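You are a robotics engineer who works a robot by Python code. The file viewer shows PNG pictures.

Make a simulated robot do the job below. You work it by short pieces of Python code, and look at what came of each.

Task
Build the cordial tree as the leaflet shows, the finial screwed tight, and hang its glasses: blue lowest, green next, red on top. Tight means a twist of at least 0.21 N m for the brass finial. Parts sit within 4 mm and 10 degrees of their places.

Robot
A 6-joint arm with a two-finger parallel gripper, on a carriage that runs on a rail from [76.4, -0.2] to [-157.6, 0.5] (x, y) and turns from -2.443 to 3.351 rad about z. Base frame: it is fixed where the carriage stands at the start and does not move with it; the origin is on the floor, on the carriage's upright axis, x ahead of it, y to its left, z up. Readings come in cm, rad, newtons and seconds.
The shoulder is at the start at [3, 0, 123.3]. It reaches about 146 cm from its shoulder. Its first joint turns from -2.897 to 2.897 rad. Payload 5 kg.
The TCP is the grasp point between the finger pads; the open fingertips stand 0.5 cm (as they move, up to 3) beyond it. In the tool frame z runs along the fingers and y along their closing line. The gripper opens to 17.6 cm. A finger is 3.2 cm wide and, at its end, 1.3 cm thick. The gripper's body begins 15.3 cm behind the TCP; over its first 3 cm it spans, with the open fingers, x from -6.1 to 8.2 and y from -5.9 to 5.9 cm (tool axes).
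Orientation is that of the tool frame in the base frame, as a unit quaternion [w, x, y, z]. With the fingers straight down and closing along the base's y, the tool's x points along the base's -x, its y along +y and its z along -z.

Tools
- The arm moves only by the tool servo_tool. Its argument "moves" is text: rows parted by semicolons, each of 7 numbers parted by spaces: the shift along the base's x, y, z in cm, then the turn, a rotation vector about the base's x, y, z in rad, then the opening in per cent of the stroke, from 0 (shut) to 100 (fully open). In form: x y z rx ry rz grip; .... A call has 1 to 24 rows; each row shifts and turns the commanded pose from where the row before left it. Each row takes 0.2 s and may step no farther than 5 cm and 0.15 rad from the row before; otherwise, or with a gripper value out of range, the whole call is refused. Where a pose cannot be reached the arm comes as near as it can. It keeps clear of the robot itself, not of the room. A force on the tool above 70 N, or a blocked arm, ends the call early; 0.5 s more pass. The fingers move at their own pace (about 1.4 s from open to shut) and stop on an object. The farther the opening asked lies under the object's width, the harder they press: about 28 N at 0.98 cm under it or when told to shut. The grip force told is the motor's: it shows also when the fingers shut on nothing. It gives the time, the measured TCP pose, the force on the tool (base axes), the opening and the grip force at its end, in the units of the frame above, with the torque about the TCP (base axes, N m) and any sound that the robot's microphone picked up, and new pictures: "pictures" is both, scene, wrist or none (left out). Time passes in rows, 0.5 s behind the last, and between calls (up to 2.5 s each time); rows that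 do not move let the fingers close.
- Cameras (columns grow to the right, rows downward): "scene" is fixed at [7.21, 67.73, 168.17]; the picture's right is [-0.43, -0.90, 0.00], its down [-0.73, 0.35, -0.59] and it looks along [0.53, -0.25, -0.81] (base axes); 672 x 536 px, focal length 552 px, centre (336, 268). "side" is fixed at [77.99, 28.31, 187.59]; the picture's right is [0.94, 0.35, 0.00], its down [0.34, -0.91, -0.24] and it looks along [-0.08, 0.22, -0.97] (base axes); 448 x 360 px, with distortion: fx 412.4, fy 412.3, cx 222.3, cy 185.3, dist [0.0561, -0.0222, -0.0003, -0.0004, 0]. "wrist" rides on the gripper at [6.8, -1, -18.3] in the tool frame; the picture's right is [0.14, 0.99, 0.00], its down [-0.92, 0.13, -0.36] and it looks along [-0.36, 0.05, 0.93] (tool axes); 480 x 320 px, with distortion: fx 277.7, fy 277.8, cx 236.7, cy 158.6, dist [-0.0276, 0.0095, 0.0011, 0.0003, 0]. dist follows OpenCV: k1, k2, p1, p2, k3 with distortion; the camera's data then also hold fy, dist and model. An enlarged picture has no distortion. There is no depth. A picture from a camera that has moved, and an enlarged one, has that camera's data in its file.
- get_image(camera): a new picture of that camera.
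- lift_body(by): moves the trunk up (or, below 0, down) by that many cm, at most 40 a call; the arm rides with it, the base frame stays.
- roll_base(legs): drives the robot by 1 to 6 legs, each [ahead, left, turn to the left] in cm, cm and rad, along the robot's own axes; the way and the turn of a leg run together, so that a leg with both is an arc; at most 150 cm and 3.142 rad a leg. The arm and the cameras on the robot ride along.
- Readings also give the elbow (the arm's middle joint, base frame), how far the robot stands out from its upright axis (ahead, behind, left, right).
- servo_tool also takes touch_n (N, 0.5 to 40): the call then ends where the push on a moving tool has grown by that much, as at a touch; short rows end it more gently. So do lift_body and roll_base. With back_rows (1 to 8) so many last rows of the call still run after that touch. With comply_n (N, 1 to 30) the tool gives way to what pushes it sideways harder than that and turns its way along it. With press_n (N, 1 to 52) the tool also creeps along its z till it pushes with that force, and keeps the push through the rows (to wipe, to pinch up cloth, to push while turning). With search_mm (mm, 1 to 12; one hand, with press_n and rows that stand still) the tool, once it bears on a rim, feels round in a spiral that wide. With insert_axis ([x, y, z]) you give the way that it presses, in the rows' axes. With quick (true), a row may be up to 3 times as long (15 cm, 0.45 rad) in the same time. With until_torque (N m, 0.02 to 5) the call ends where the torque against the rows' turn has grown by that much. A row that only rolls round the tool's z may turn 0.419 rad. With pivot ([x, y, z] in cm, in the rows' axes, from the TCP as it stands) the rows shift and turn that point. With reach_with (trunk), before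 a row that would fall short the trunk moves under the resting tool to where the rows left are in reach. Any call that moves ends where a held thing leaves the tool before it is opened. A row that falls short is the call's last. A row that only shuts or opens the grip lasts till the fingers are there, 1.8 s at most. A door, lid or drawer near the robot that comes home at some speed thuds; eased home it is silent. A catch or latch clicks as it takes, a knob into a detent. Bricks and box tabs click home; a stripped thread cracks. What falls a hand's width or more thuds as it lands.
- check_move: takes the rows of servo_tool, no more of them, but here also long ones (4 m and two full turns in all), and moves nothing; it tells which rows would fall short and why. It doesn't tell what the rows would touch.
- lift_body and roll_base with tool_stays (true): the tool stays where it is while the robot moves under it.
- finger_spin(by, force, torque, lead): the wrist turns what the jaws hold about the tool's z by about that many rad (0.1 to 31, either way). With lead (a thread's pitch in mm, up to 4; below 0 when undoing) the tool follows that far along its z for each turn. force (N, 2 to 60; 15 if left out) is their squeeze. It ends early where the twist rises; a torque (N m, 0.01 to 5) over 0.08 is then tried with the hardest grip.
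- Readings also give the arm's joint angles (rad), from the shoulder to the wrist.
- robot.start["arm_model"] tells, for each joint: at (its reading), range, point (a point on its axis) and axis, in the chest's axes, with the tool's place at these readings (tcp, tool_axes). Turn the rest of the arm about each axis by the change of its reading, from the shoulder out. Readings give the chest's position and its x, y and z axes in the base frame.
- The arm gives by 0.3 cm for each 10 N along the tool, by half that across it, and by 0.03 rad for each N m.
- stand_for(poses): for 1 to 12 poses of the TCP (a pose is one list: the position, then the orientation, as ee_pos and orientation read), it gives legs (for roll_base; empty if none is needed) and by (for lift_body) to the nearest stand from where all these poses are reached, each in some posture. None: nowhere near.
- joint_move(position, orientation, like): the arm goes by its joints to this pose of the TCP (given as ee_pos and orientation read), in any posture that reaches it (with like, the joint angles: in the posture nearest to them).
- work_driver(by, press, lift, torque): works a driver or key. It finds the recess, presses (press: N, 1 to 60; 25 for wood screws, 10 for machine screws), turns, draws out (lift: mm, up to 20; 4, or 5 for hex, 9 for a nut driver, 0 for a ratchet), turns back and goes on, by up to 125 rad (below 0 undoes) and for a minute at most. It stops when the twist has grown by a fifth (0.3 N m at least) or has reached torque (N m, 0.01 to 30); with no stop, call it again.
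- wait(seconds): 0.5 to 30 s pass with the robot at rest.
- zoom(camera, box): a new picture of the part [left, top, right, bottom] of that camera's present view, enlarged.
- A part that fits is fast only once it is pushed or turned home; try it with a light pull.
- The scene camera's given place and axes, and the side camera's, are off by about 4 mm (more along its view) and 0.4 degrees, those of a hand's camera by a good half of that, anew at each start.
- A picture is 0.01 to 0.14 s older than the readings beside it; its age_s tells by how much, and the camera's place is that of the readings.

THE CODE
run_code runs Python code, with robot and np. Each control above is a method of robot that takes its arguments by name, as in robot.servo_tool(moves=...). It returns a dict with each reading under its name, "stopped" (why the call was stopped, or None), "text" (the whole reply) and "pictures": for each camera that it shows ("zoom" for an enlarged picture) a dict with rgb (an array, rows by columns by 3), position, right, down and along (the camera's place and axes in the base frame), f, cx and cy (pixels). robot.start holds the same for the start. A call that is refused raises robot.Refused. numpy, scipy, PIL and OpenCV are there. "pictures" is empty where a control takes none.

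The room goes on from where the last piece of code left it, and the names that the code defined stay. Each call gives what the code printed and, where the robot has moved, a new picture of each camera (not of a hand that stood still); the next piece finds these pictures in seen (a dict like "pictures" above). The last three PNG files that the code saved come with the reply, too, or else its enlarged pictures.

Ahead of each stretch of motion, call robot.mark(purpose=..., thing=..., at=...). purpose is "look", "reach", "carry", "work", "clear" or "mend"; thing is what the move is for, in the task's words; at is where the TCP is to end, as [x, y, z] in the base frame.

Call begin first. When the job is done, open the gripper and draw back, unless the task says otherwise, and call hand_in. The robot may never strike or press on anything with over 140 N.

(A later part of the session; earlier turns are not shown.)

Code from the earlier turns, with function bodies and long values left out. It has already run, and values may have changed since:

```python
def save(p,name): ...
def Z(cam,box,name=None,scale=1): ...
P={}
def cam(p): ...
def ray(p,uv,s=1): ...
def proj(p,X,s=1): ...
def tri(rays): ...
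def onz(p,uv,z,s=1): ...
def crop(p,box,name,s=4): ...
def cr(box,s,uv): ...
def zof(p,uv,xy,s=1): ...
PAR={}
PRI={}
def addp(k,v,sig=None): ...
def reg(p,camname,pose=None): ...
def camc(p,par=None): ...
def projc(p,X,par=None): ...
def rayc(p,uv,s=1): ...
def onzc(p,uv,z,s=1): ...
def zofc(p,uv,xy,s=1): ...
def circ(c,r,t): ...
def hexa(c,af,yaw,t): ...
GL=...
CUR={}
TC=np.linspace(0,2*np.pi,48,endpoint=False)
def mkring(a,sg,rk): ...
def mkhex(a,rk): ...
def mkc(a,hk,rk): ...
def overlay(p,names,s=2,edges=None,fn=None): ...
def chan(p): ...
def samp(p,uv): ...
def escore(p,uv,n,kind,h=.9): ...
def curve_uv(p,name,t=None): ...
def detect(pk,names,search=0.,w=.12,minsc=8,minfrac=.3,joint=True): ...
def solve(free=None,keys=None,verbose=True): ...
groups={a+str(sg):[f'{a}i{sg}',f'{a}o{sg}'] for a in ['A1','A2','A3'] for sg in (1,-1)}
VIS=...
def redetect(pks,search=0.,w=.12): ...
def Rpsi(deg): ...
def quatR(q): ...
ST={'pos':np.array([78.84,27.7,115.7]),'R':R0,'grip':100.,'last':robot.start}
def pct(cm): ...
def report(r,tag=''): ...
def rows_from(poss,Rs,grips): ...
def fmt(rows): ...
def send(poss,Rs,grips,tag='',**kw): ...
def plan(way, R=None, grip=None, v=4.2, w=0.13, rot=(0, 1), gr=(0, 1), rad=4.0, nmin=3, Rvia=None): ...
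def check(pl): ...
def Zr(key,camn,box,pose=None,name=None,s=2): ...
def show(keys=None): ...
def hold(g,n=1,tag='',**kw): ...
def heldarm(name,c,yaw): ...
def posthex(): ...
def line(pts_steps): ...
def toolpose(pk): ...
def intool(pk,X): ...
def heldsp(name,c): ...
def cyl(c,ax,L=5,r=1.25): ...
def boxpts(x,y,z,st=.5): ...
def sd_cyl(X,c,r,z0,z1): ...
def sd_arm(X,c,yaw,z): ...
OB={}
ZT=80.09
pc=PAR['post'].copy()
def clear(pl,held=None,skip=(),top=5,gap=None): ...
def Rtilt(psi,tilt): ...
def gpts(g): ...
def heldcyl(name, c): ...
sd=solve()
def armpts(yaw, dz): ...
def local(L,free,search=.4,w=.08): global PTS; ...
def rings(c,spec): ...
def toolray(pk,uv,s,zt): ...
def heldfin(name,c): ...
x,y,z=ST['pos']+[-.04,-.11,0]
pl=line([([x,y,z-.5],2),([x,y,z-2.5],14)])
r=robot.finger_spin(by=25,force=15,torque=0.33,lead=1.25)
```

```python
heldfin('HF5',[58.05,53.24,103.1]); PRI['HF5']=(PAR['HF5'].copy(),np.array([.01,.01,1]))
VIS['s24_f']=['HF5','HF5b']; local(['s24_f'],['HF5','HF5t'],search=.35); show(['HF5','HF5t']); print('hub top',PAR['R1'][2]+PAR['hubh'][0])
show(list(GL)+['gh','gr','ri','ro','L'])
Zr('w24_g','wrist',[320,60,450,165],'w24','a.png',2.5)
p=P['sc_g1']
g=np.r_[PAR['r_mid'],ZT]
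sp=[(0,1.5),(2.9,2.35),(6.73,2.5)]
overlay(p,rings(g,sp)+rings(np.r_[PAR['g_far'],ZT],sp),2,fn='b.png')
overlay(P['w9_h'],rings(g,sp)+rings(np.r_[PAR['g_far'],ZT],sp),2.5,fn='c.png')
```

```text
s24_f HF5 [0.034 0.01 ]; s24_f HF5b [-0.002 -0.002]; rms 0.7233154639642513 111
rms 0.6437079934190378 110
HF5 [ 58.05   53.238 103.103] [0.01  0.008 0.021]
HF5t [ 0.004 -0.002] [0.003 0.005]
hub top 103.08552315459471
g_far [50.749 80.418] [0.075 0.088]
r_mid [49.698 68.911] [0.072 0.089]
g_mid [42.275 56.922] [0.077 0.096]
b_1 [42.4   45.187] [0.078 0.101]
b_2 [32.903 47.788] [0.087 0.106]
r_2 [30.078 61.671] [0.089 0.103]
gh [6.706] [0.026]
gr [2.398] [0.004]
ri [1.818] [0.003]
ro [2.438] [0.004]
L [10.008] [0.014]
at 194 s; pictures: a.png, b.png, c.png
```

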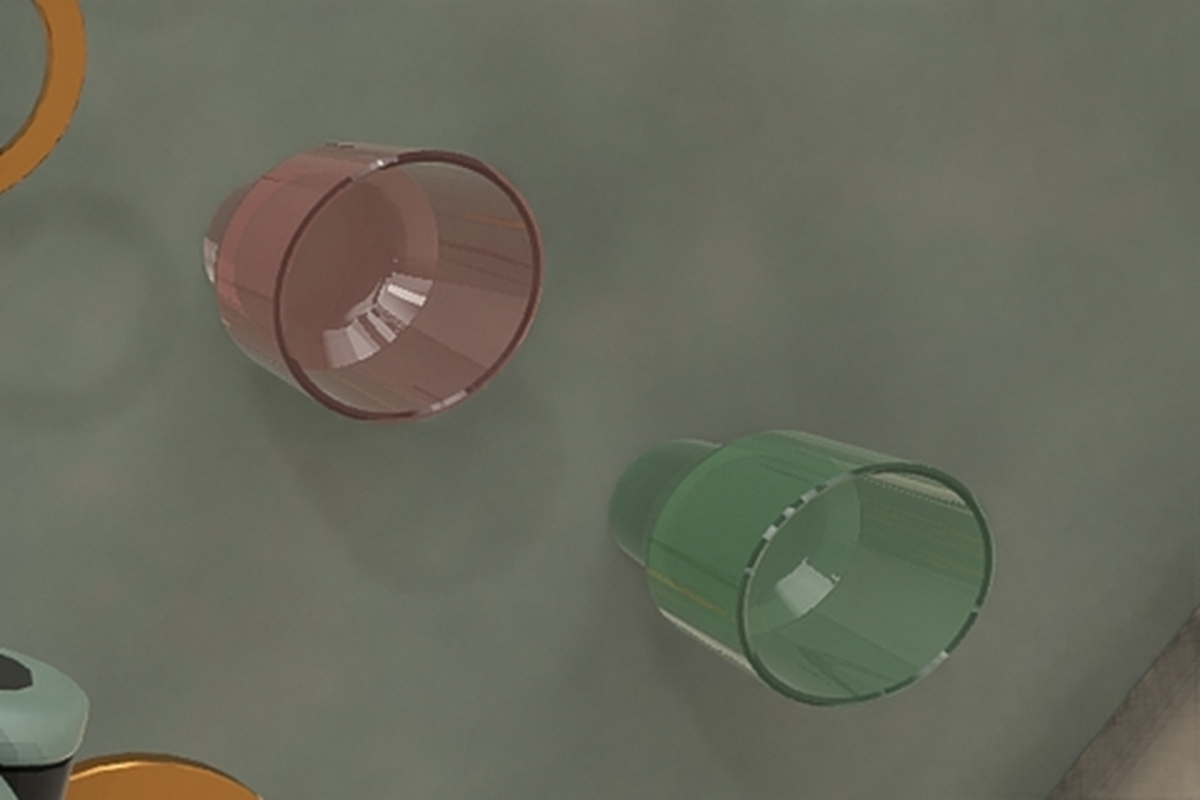

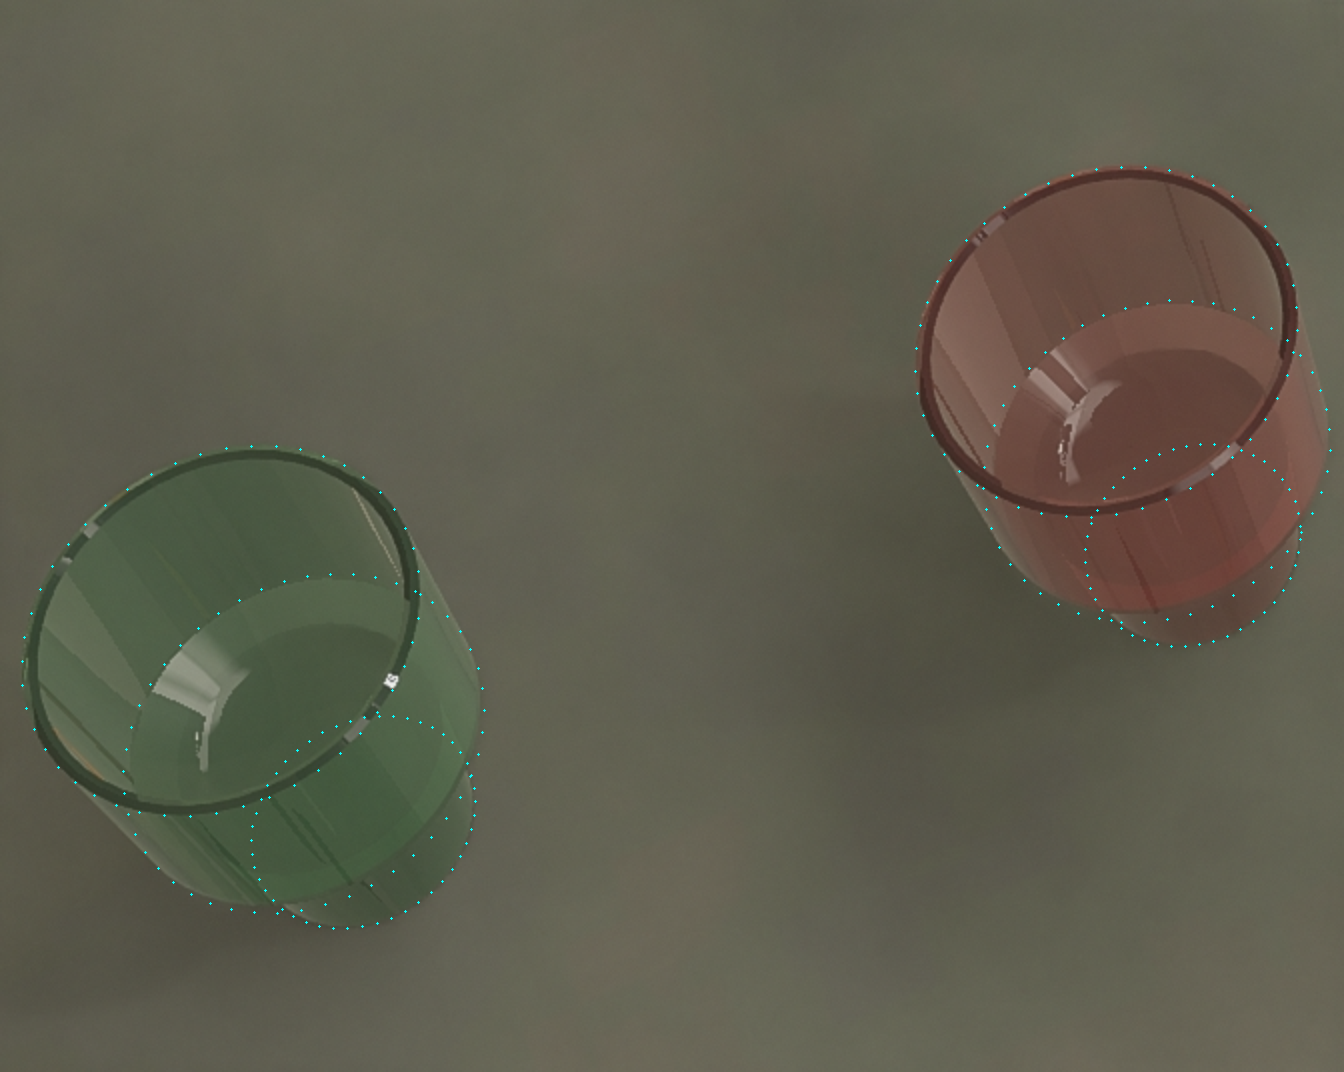

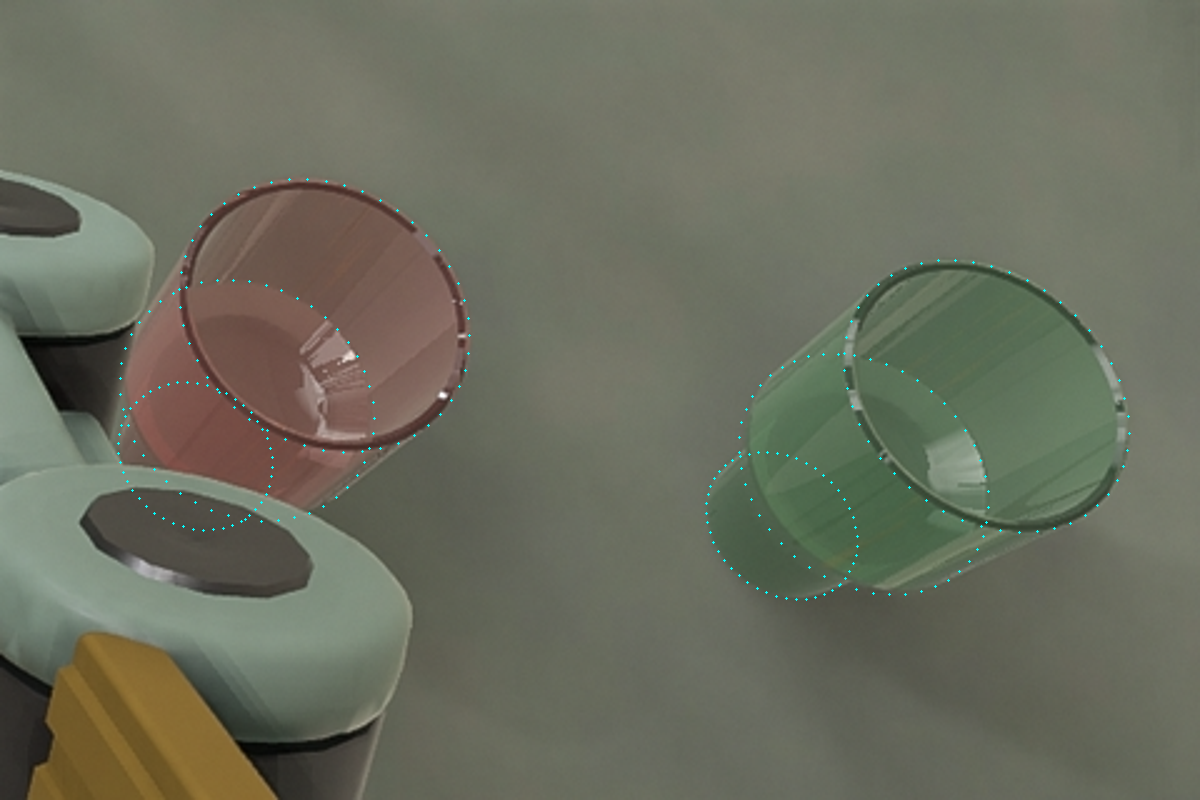

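```python
r=ST['last']; ST['pos']=np.array(r['ee_pos'])-[.08,-.05,0]; ST['R']=quatR(r['orientation']); ST['grip']=pct(4.62)
OB['finial']=lambda X:sd_cyl(X,pc,1.6,103,107.1)
def ringc(name,sg):
    h=PAR[name]; return np.array([h[0]+sg*PAR['L'][0]*np.cos(h[3]),h[1]+sg*PAR['L'][0]*np.sin(h[3]),h[2]+.3])
RING={c+s:ringc(n,sg) for c,n in (('B','B2'),('G','G1'),('R','R1')) for s,sg in (('+',1),('-',-1))}; print(RING)
GZ=87.4; GOPEN=6.8; GSHUT=4.4
def glasspts():
    dz=GZ-ZT
    return np.vstack([circ([0,0,dz-h],rr,TC) for h,rr in [(0,1.5),(1.3,1.6),(2.6,1.7),(2.9,2.35),(4,2.4),(5.4,2.45),(6.72,2.5)]])
FULL={'scene':dict(reg(dict(robot.start['pictures']['scene']),'scene')),'side':dict(reg(dict(robot.start['pictures']['side']),'side'))}
def zat(key,camn,X,name=None,s=2,w=None):
    u,v=projc(FULL[camn],X)[0]; W,H=(112,89) if camn=='scene' else (74.6,59.6)
    if w: W,H=W*w,H*w
    return Zr(key,camn,[u-W/2,v-H/2,u+W/2,v+H/2],None,name,s)
def rimcurve(name,c,zs=.08):
    addp(name,c); PRI[name]=(PAR[name].copy(),np.array([1,1,zs]))
    CUR[name]=(lambda q,t:circ(q[name],q['gr'][0],t),TC,'dark'); groups[name]=[name]
N=[30]
def look_glass_in_jaws(g):
    N[0]+=1; k=f'w{N[0]}'; Zr(k+'_c','wrist',[155,90,320,200],k,'a.png',2.5)
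    rimcurve('rim'+k,np.r_[PAR[g],ZT+PAR['gh'][0]],.02); VIS[k+'_c']=['rim'+k]
    local([k+'_c'],['rim'+k],search=.6); e=intool(k+'_c',PAR['rim'+k]); print('glass in tool',e)
    overlay(P[k+'_c'],['rim'+k],2.5,fn='a.png'); return e
def grip_glass(e):
    d=ST['R'].apply([e[0]+.05,e[1],0])
    if np.linalg.norm(d)>.15:
        q=ST['pos']+.8*d; return send([q,q],[ST['R']]*2,[pct(6.0),pct(GSHUT)],tag='grip glass')
    return hold(pct(GSHUT),tag='grip glass')
g='b_1'; tgt=np.r_[PAR[g]+[-.05,.05],GZ]; OB.pop(g)
p=ST['pos']; u=Rpsi(17).apply([1,0,0])
pl=plan([p+u*6+[0,0,1],[tgt[0],tgt[1],103],tgt],Rpsi(22),pct(GOPEN),rot=(.15,.7),gr=(0,.08),rad=[3,6],v=3.8); clear(pl,top=7); check(pl)
robot.mark(purpose='reach',thing='first blue glass',at=list(tgt))
r=send(*pl,tag='at b_1'); print(np.degrees((quatR(r['orientation'])*ST['R'].inv()).as_rotvec()))
e=look_glass_in_jaws(g); zat('tmp','scene',np.r_[PAR[g],86],'b.png')
```

```text
{'B+': array([66.237, 47.486, 87.44 ]), 'B-': array([49.879, 59.021, 87.44 ]), 'G+': array([67.156, 57.395, 94.405]), 'G-': array([48.947, 49.083, 94.405]), 'R+': array([ 59.051,  63.197, 101.421]), 'R-': array([ 57.058,  43.28 , 101.421])}
[('finial', (0.76, 0)), ('stack', (1.6, 0)), ('post', (1.66, 0)), ('red arm', (2.87, 0)), ('g_mid', (3.23, 11)), ('green arm', (3.42, 11)), ('b_2', (3.46, 11))]
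12 every row is in reach
at b_1 t 196.9 pos [42.49, 45.08, 87.33] cmd [42.35  45.237 87.4  ] yaw/tilt [22.013 -0.044 -0.225] F [0.4, 0.0, -0.2] T [-0.01, 0.04, 0.01] gap 6.79 0.0 stop None
    joints allow a turn about the tool's z of: [2.443, -3.491]
[-0.225 -0.044  0.013]
w31_c rimw31 [-0.06  0.09]; rms 0.6444714440170325 50
rms 0.6093902892857809 50
glass in tool [-0.044  0.117  0.643]
at 197 s; pictures: scene, wrist, side, a.png, b.png
```

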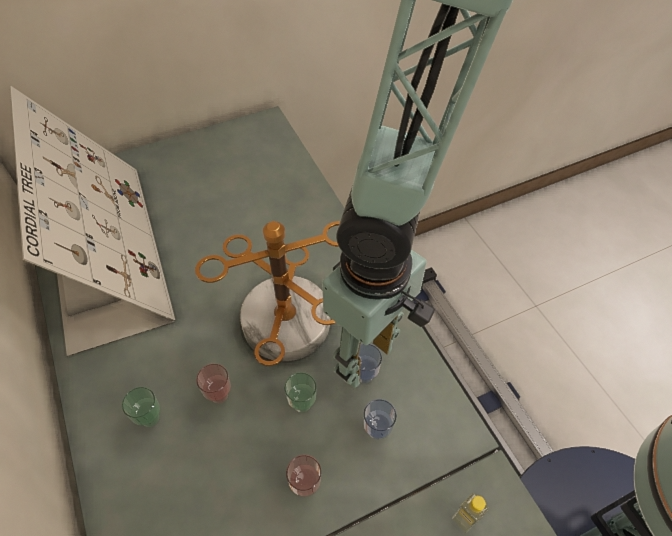

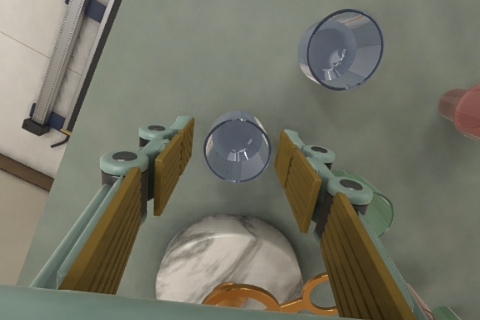

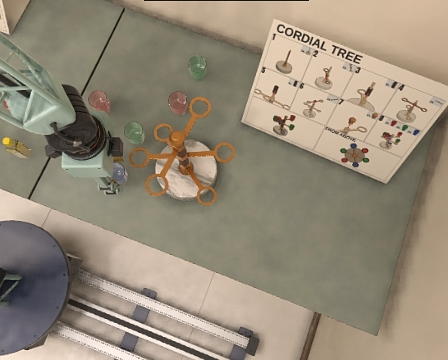

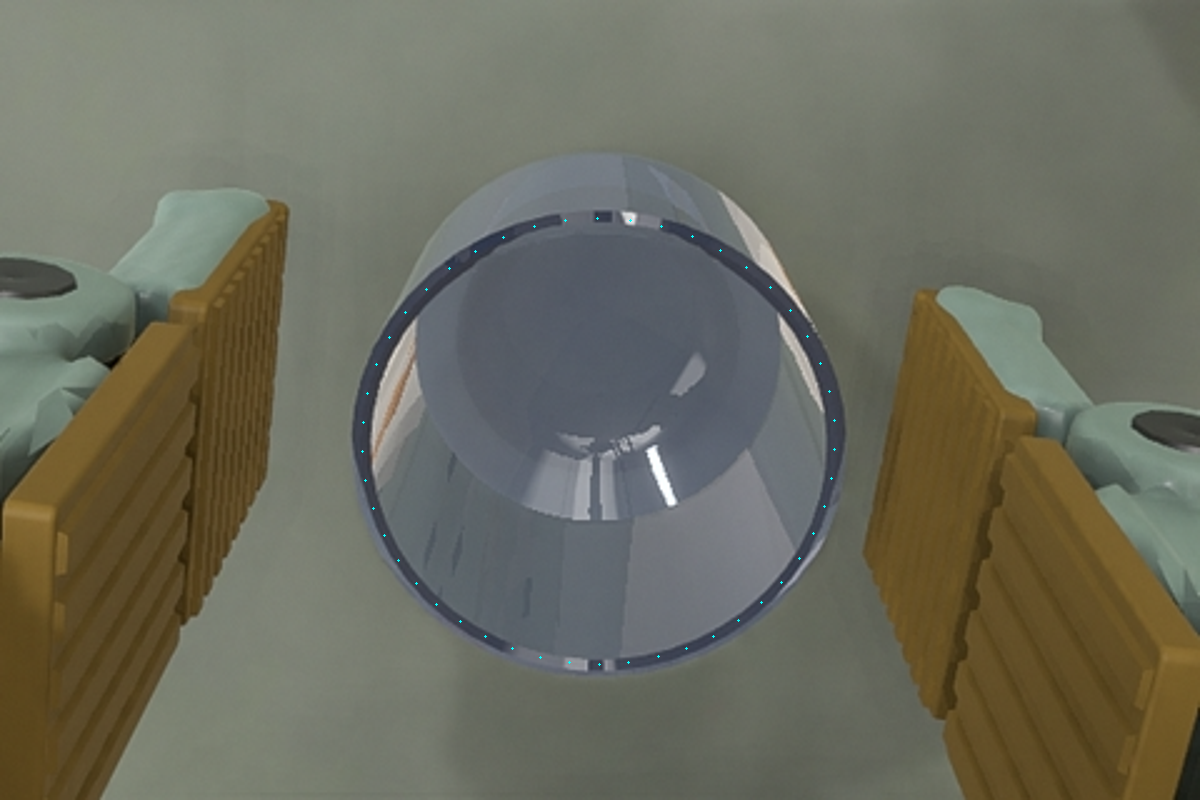

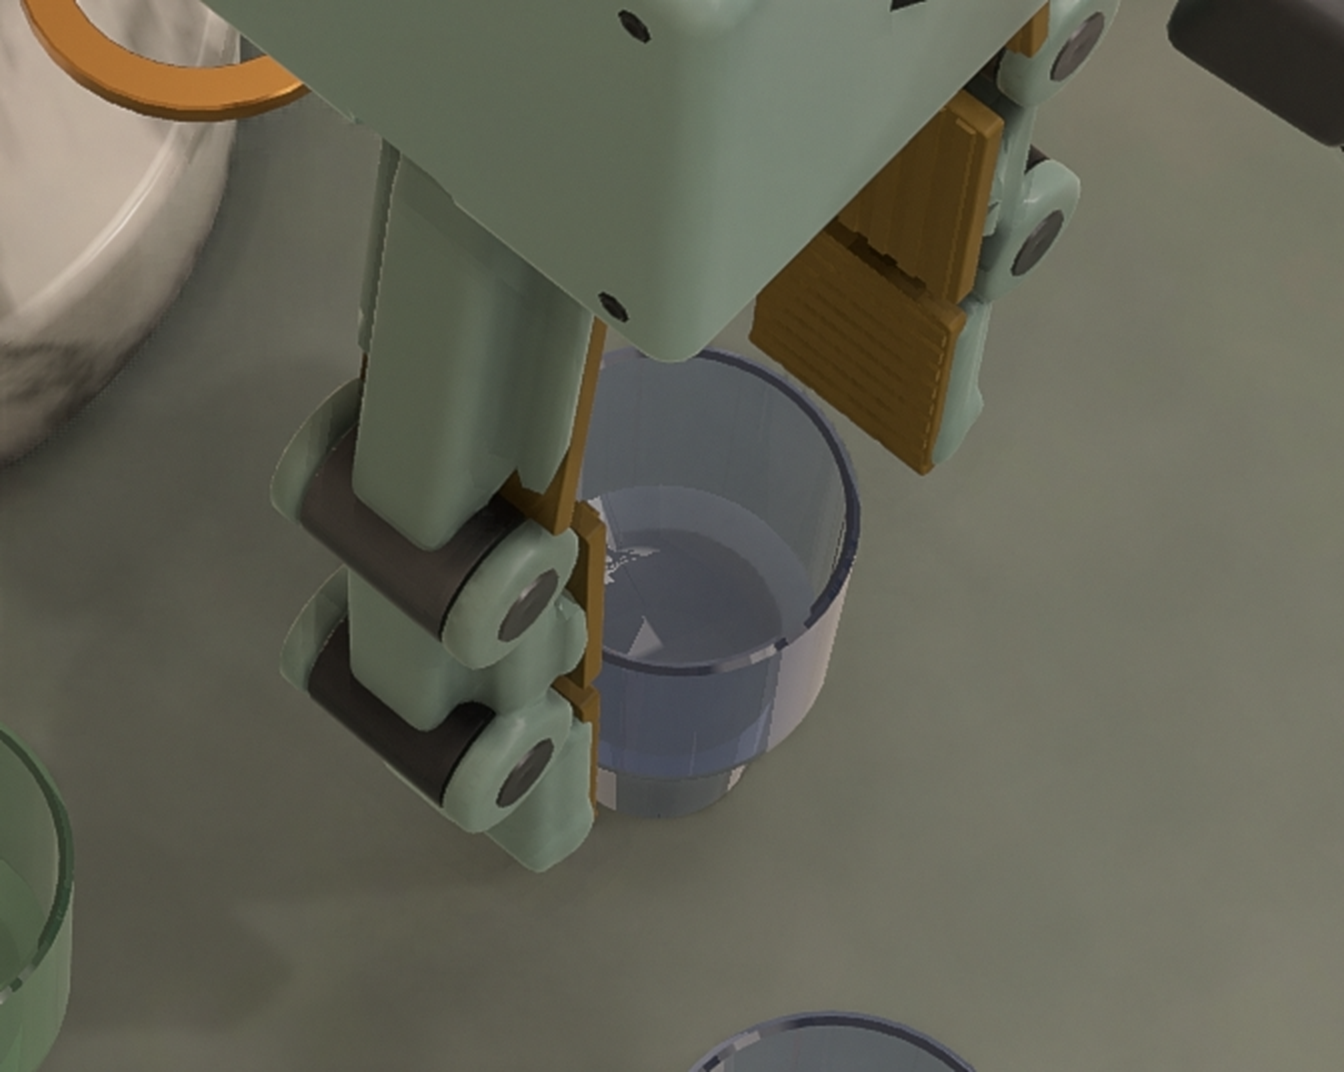

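```python
def scan(ring,zs,psis):
    for ps in psis:
        best={}
        for z in zs:
            X=Rpsi(ps).apply(gpts(6.6))+[ring[0],ring[1],z]
            for k,fn in OB.items(): best[k]=min(best.get(k,99),fn(X).min())
        print(ps,[(k,round(float(v),1)) for k,v in sorted(best.items(),key=lambda kv:kv[1])[:3]])
scan(RING['B+'],[92,96,100],[-35,0,22,40,55])
scan(RING['B-'],[92,96,100],[-35,0,22,40,55])
c=RING['B+']; p=ST['pos']
pl=plan([[p[0],p[1],93],[49,35,96.8],[65.5,35.5,96.8],[c[0]-.05,c[1]+.05,95.8]],Rpsi(22),pct(GSHUT),rad=[4,8,7],v=3.8); clear(pl,glasspts(),gap=5,top=7); check(pl)
pl=plan([[p[0],p[1],93],[48.5,36.5,96.8],[65.5,36.5,96.8],[c[0]-.05,c[1]+.05,95.8]],Rpsi(55),pct(GSHUT),rad=[4,8,7],v=3.8); clear(pl,glasspts(),gap=5,top=7); check(pl)
```

```text
-35 [('green arm', 1.6), ('red arm', 1.7), ('blue arm', 1.9)]
0 [('finial', 0.6), ('green arm', 1.7), ('blue arm', 1.9)]
22 [('finial', 0.9), ('green arm', 1.5), ('blue arm', 1.7)]
40 [('blue arm', 1.7), ('green arm', 1.9), ('finial', 2.1)]
55 [('blue arm', 1.7), ('green arm', 2.0), ('red arm', 2.1)]
-35 [('green arm', 1.6), ('red arm', 1.7), ('blue arm', 1.9)]
0 [('finial', 0.5), ('green arm', 1.7), ('blue arm', 1.8)]
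22 [('finial', 0.8), ('green arm', 1.5), ('blue arm', 1.7)]
40 [('blue arm', 1.7), ('green arm', 1.9), ('finial', 2.1)]
55 [('blue arm', 1.7), ('green arm', 2.0), ('red arm', 2.0)]
[('red arm', (0.21, 8)), ('table', (0.31, 0)), ('blue arm', (1.08, 14)), ('green arm', (2.28, 3)), ('finial', (3.14, 14)), ('stack', (3.44, 14)), ('b_2', (3.67, 0))]
15 every row is in reach
[('red arm', (0.05, 7)), ('table', (0.32, 0)), ('blue arm', (1.08, 13)), ('green arm', (2.61, 3)), ('finial', (3.38, 13)), ('b_2', (3.66, 0)), ('stack', (3.68, 13))]
14 every row is in reach
at 197 s; pictures: scene, wrist, side
```

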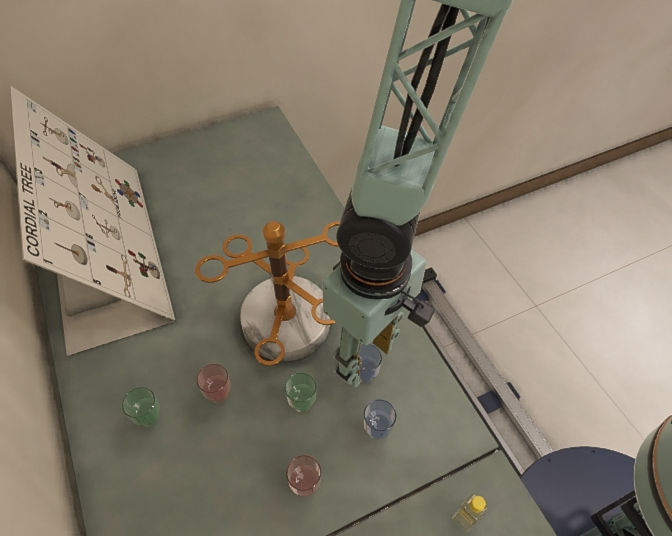

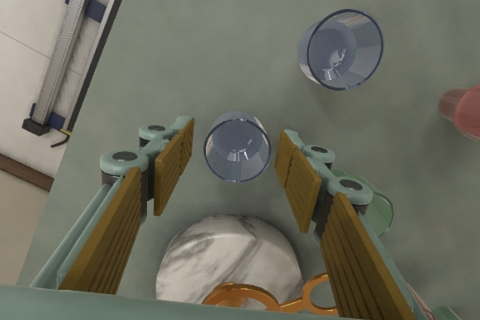

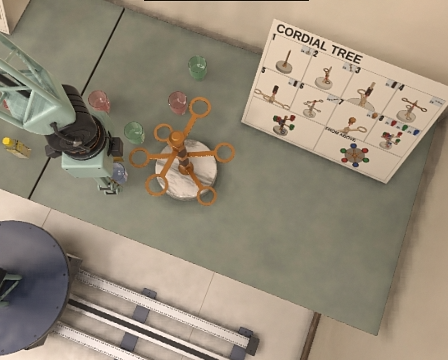

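```python
def hover_fit(ring,cams=('scene','side'),zr=None):
    N[0]+=1; k=f'w{N[0]}'; t=np.array(ST['last']['ee_pos']); c=t-[0,0,GZ-ZT-PAR['gh'][0]-.05]
    Zr(k+'_c','wrist',[155,75,320,195],k); L=[k+'_c']
    for cn in cams: zat(k+cn,cn,(c+ring)/2,w=1.1); L.append(k+cn)
    rimcurve('rim'+k,c,.1)
    for pk in L: VIS[pk]=['rim'+k]
    local(L,['rim'+k,'pp_'+k,'pr_'+k],search=.5)
    rim=PAR['rim'+k]; print('rim',rim,sd['rim'+k],'ring',ring,'in tool',intool(k+'_c',rim),PAR['pp_'+k])
    ex=[circ(ring,1.82,TC),circ(rim-[0,0,6.7],1.5,TC)]
    for pk,fn in zip(L,['a.png','b.png','c.png']): overlay(P[pk],['rim'+k]+ex,2 if 'scene' in pk else 2.5,fn=fn)
    return ring[:2]-rim[:2], rim[2]-6.71-ring[2]
sv=ST['grip']; ST['grip']=pct(GSHUT)
pl=plan([[p[0],p[1],93],[48,33.3,96.8],[67.5,33.8,96.8],[c[0]-.05,c[1]+.05,95.8]],Rpsi(55),pct(GSHUT),rad=[4,7,7],v=3.8); clear(pl,glasspts(),gap=5,top=7); check(pl)
ST['grip']=sv
r=grip_glass(e)
if 4.6<r['finger_gap']<5.2:
    robot.mark(purpose='carry',thing='first blue glass',at=[c[0],c[1],92.0])
    r=send(*pl,tag='b_1 over ring')
    dxy,dz=hover_fit(c); print(dxy,dz)
```

```text
[('table', (0.32, 0)), ('blue arm', (1.08, 15)), ('red arm', (1.96, 12)), ('green arm', (3.0, 2)), ('finial', (3.38, 15)), ('b_2', (3.66, 0)), ('stack', (3.68, 15))]
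16 every row is in reach
grip glass t 197.6 pos [42.47, 45.08, 87.31] cmd [42.35  45.237 87.4  ] yaw/tilt [22.013 -0.044 -0.225] F [-0.3, 0.1, 0.7] T [-0.01, 0.0, 0.0] gap 4.79 9.1 stop None
    mean force: [-0.07, -0.07, 0.31] | joints allow a turn about the tool's z of: [2.443, -3.491]
b_1 over ring t 201.3 pos [66.26, 47.59, 95.59] cmd [66.187 47.536 95.8  ] yaw/tilt [54.668 -0.049  0.154] F [-0.1, 0.2, -0.7] T [0.04, -0.01, 0.0] gap 4.79 8.7 stop None
    joints allow a turn about the tool's z of: [3.316, -2.618]
w32_c rimw32 [0.162 0.024]; w32scene rimw32 [0.068 0.037]; w32side rimw32 [-0.164  0.341]; rms 1.0912003226211475 95
rms 0.7694914260835192 81
rim [66.159 47.586 95.093] [0.031 0.018 0.038] ring [66.237 47.486 87.44 ] in tool [-0.006 -0.061  0.508] [ 0.01  -0.046 -0.001]
[ 0.078 -0.1  ] 0.9428021753864755
at 201 s; pictures: scene, wrist, side, a.png, b.png, c.png
```

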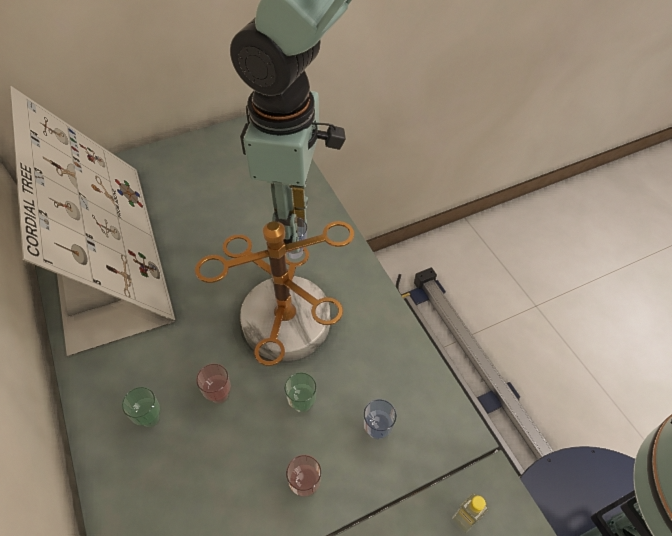

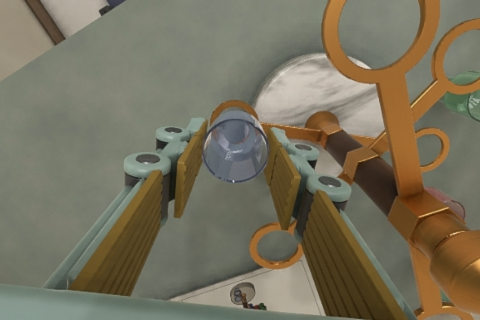

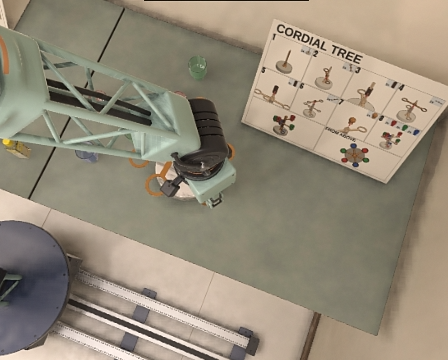

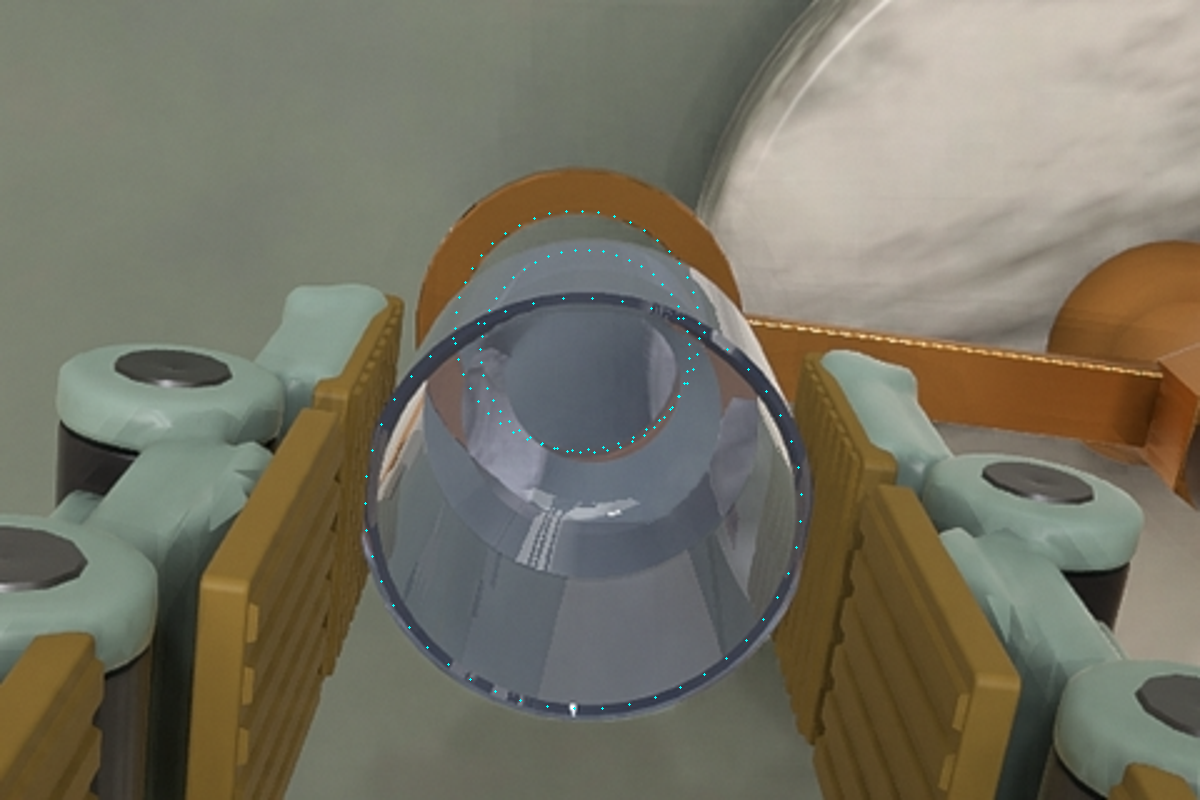

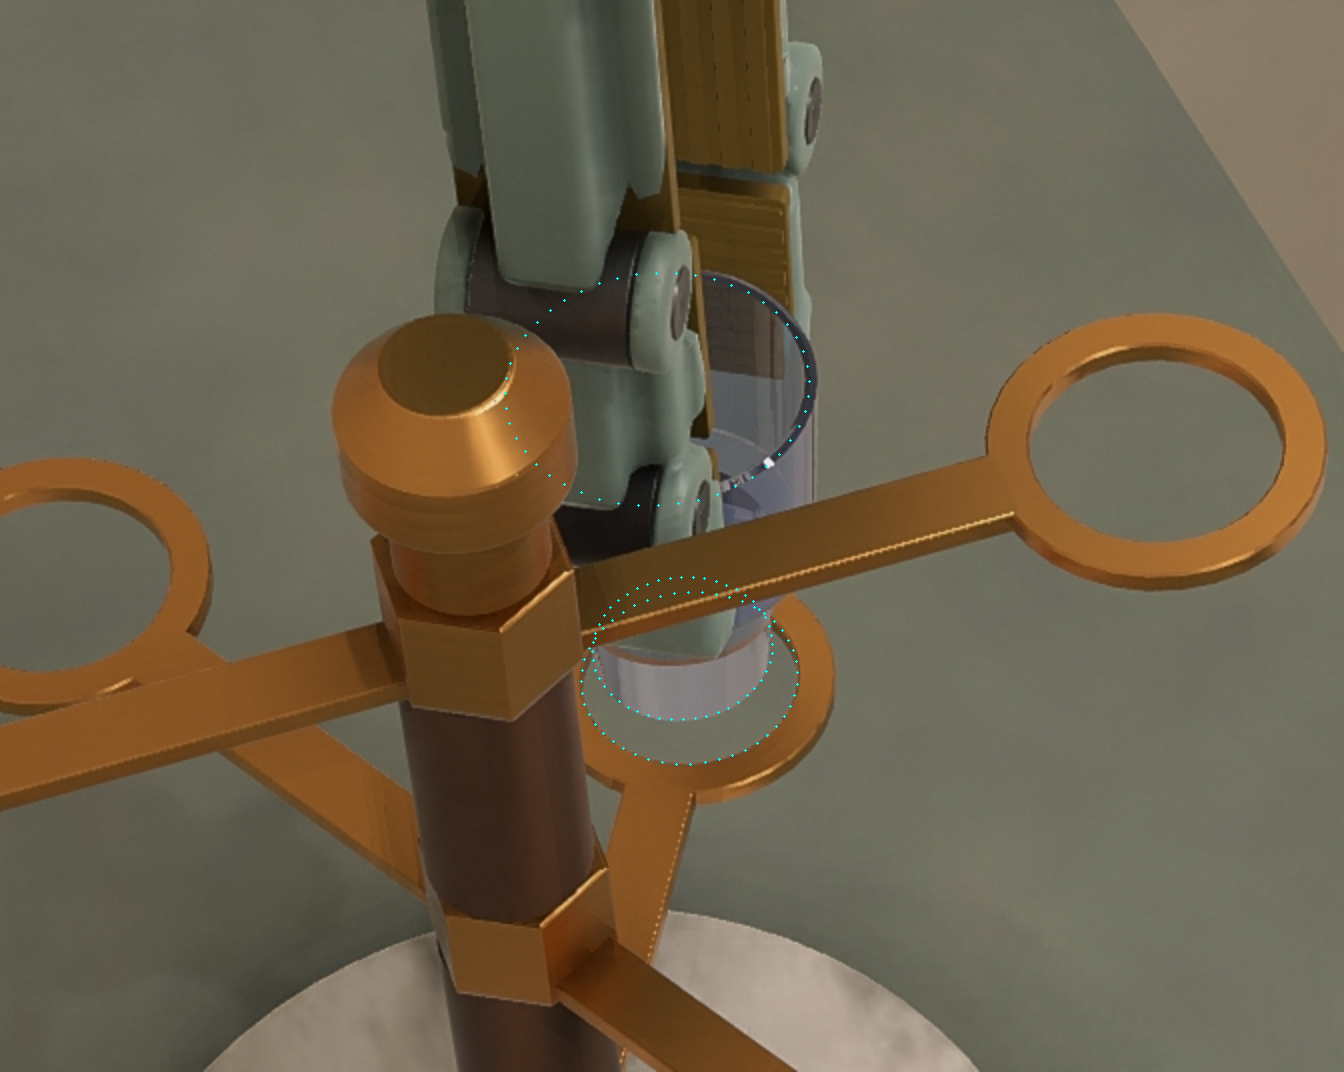

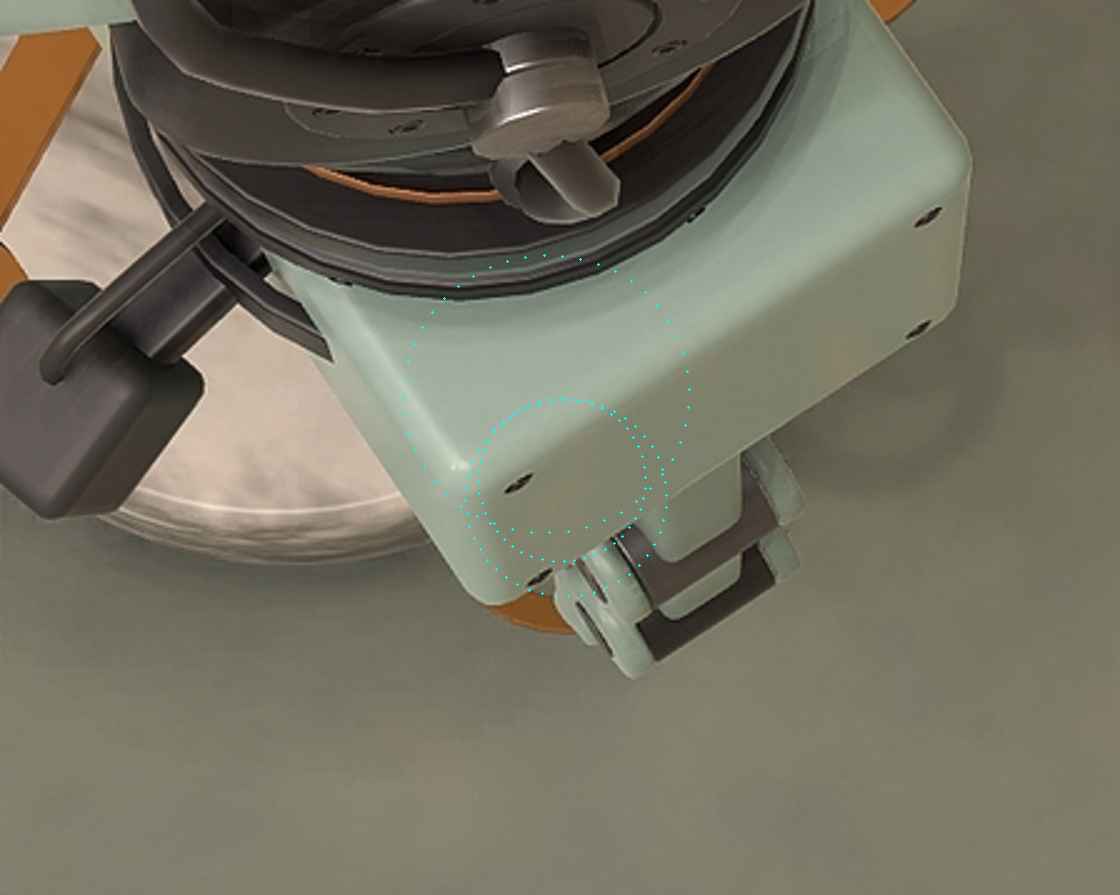

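```python
def lower_glass(dxy,dz,depth=3.4,tag=''):
    x,y,z=ST['pos']+[dxy[0],dxy[1],0]; z0=ST['last']['ee_pos'][2]
    pl=line([([x,y,z-.6],2),([x,y,z-dz-2.1],6),([x,y,z-dz-depth],8)])
    r=send(*pl,tag=tag,touch_n=3); ST['pos'][:2]=[x,y]
    print('foot below ring top',z0-r['ee_pos'][2]-dz); return r
r=lower_glass(dxy,dz,tag='b_1 in ring')
zat('tmp','scene',c+[0,0,2],'b.png'); Zr('tmp2','wrist',[155,75,320,195],None,'a.png',2.5)
```

```text
b_1 in ring t 204.7 pos [66.37, 47.45, 91.9] cmd [66.37 47.45 91.9 ] yaw/tilt [54.668  0.003  0.256] F [-0.1, -0.6, -0.4] T [0.02, 0.04, -0.02] gap 4.79 8.5 stop stopped in row 15: the force on the tool changed by as much as was asked; the commanded pose now lies on the row's line, as far along as the tool got
    joints allow a turn about the tool's z of: [3.316, -2.618] | stopped in row 15: the force on the tool changed by as much as was asked; the commanded pose now lies on the row's line, as far along as the tool got
foot below ring top 2.7471978246135222
at 205 s; pictures: scene, wrist, side, b.png, a.png
```

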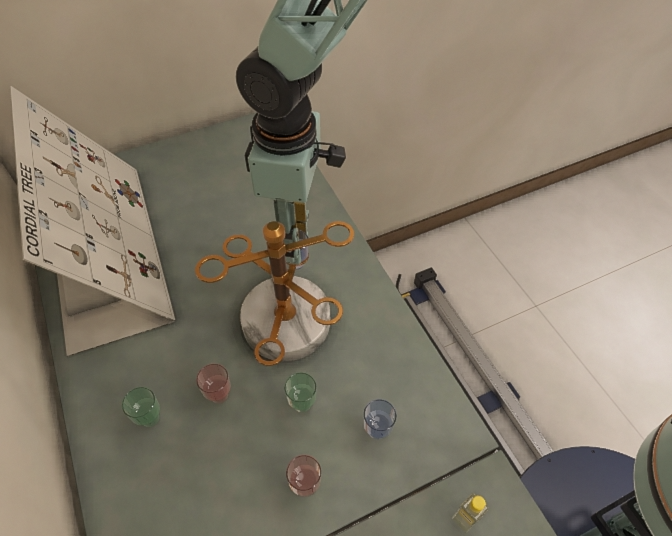

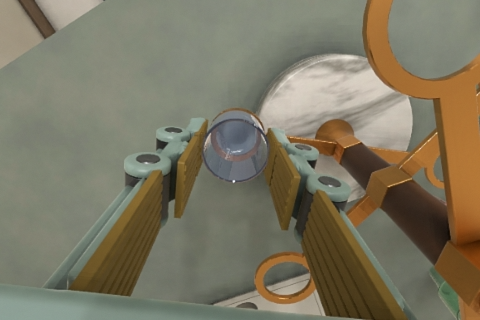

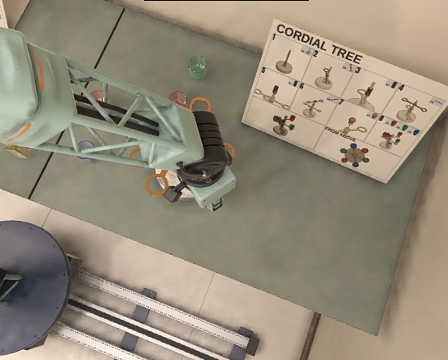

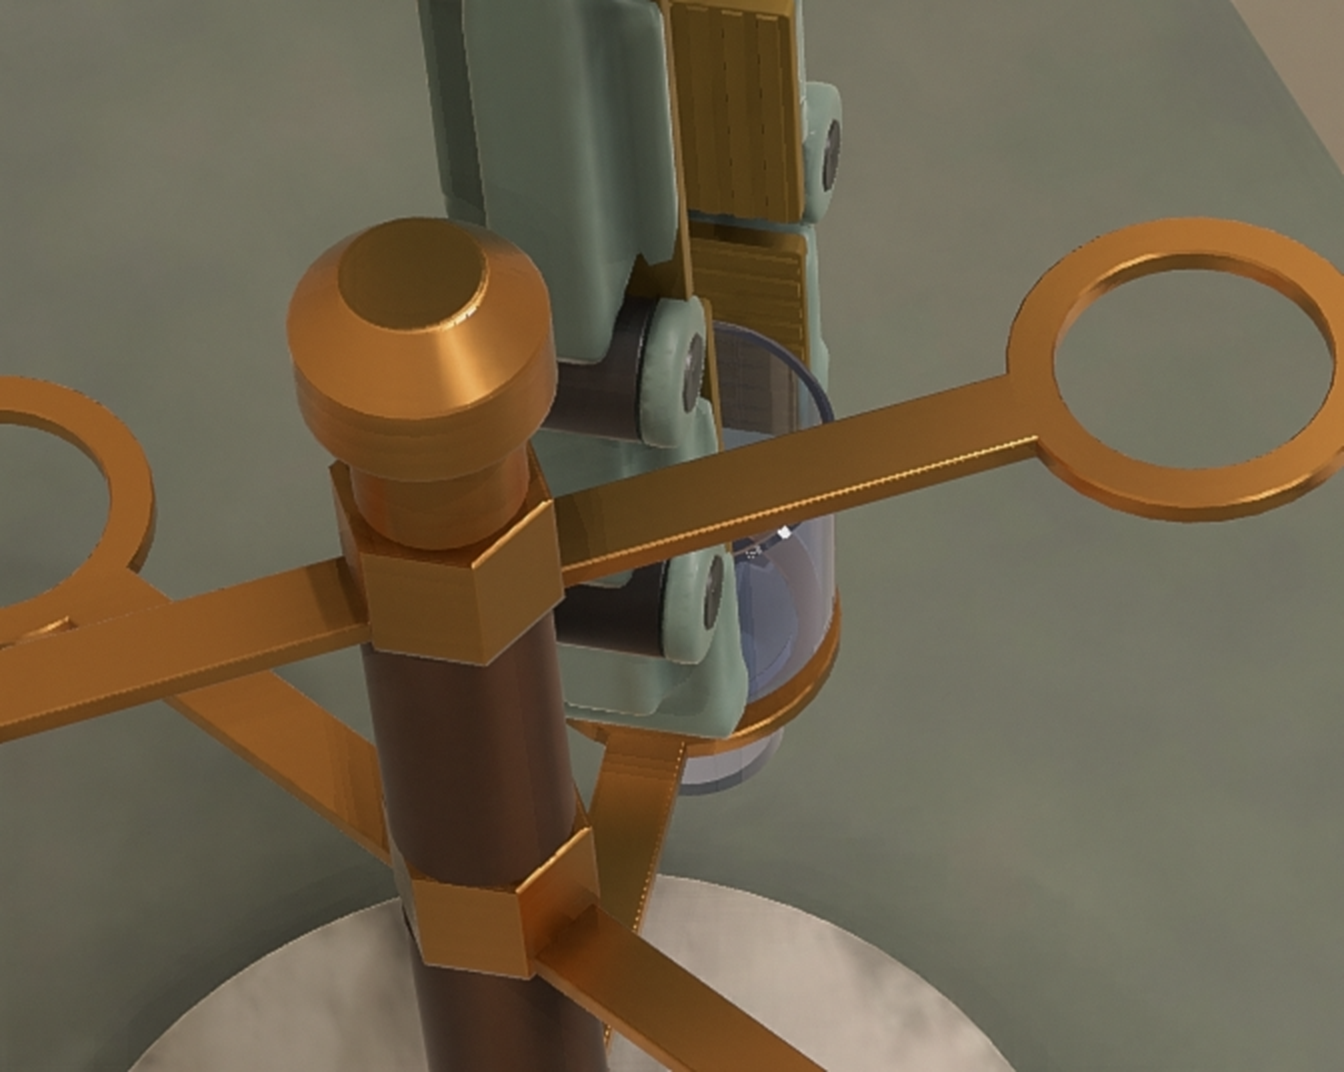

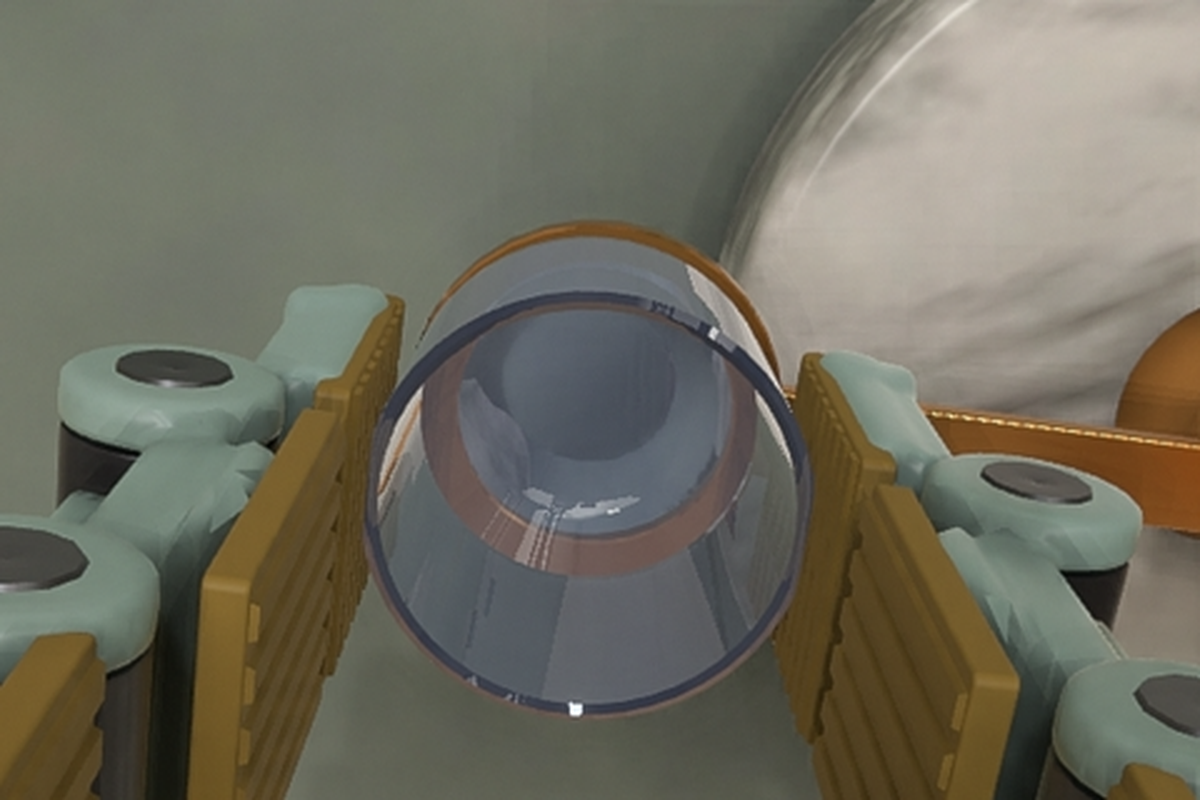

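```python
def hung(name,ring):
    OB[name]=lambda X:np.minimum(sd_cyl(X,ring,2.5,ring[2],ring[2]+4.0),sd_cyl(X,ring,1.7,ring[2]-2.75,ring[2]))
hung('glass B+',RING['B+'])
g='b_2'; tgt=np.r_[PAR[g]+[-.08,.08],GZ+.05]; OB.pop(g)
robot.mark(purpose='clear',thing='first blue glass',at=list(ST['pos']+[0,0,14]))
r=hold(pct(GOPEN),tag='open')
p=ST['pos']
pl=plan([[p[0]+.3,p[1]-.4,108.5],[52,43.5,108],[tgt[0],tgt[1],99],tgt],None,None,rad=[4,6,6],v=4.0); clear(pl,top=7); check(pl)
```

```text
open t 205.5 pos [66.37, 47.46, 91.87] cmd [66.264 47.436 91.9  ] yaw/tilt [54.668  0.003  0.256] F [0.0, 0.0, 0.6] T [0.01, 0.01, 0.02] gap 6.84 0.1 stop None
    mean force: [-0.21, 0.08, -0.16] | joints allow a turn about the tool's z of: [3.316, -2.618]
[('glass B+', (0.8, 1)), ('blue arm', (1.9, 0)), ('finial', (1.94, 6)), ('green arm', (1.99, 0)), ('red arm', (2.04, 1)), ('stack', (2.91, 0)), ('post', (2.98, 6))]
19 would fall short: row 12, 13, 14 (row 12: the arm would meet the robot's body; short by 3.8 cm and 0.0 rad; another posture of the arm reaches the last pose; with reach_with the robot looks for a place from which the rows are in reach)
at 206 s; pictures: scene, wrist, side
```

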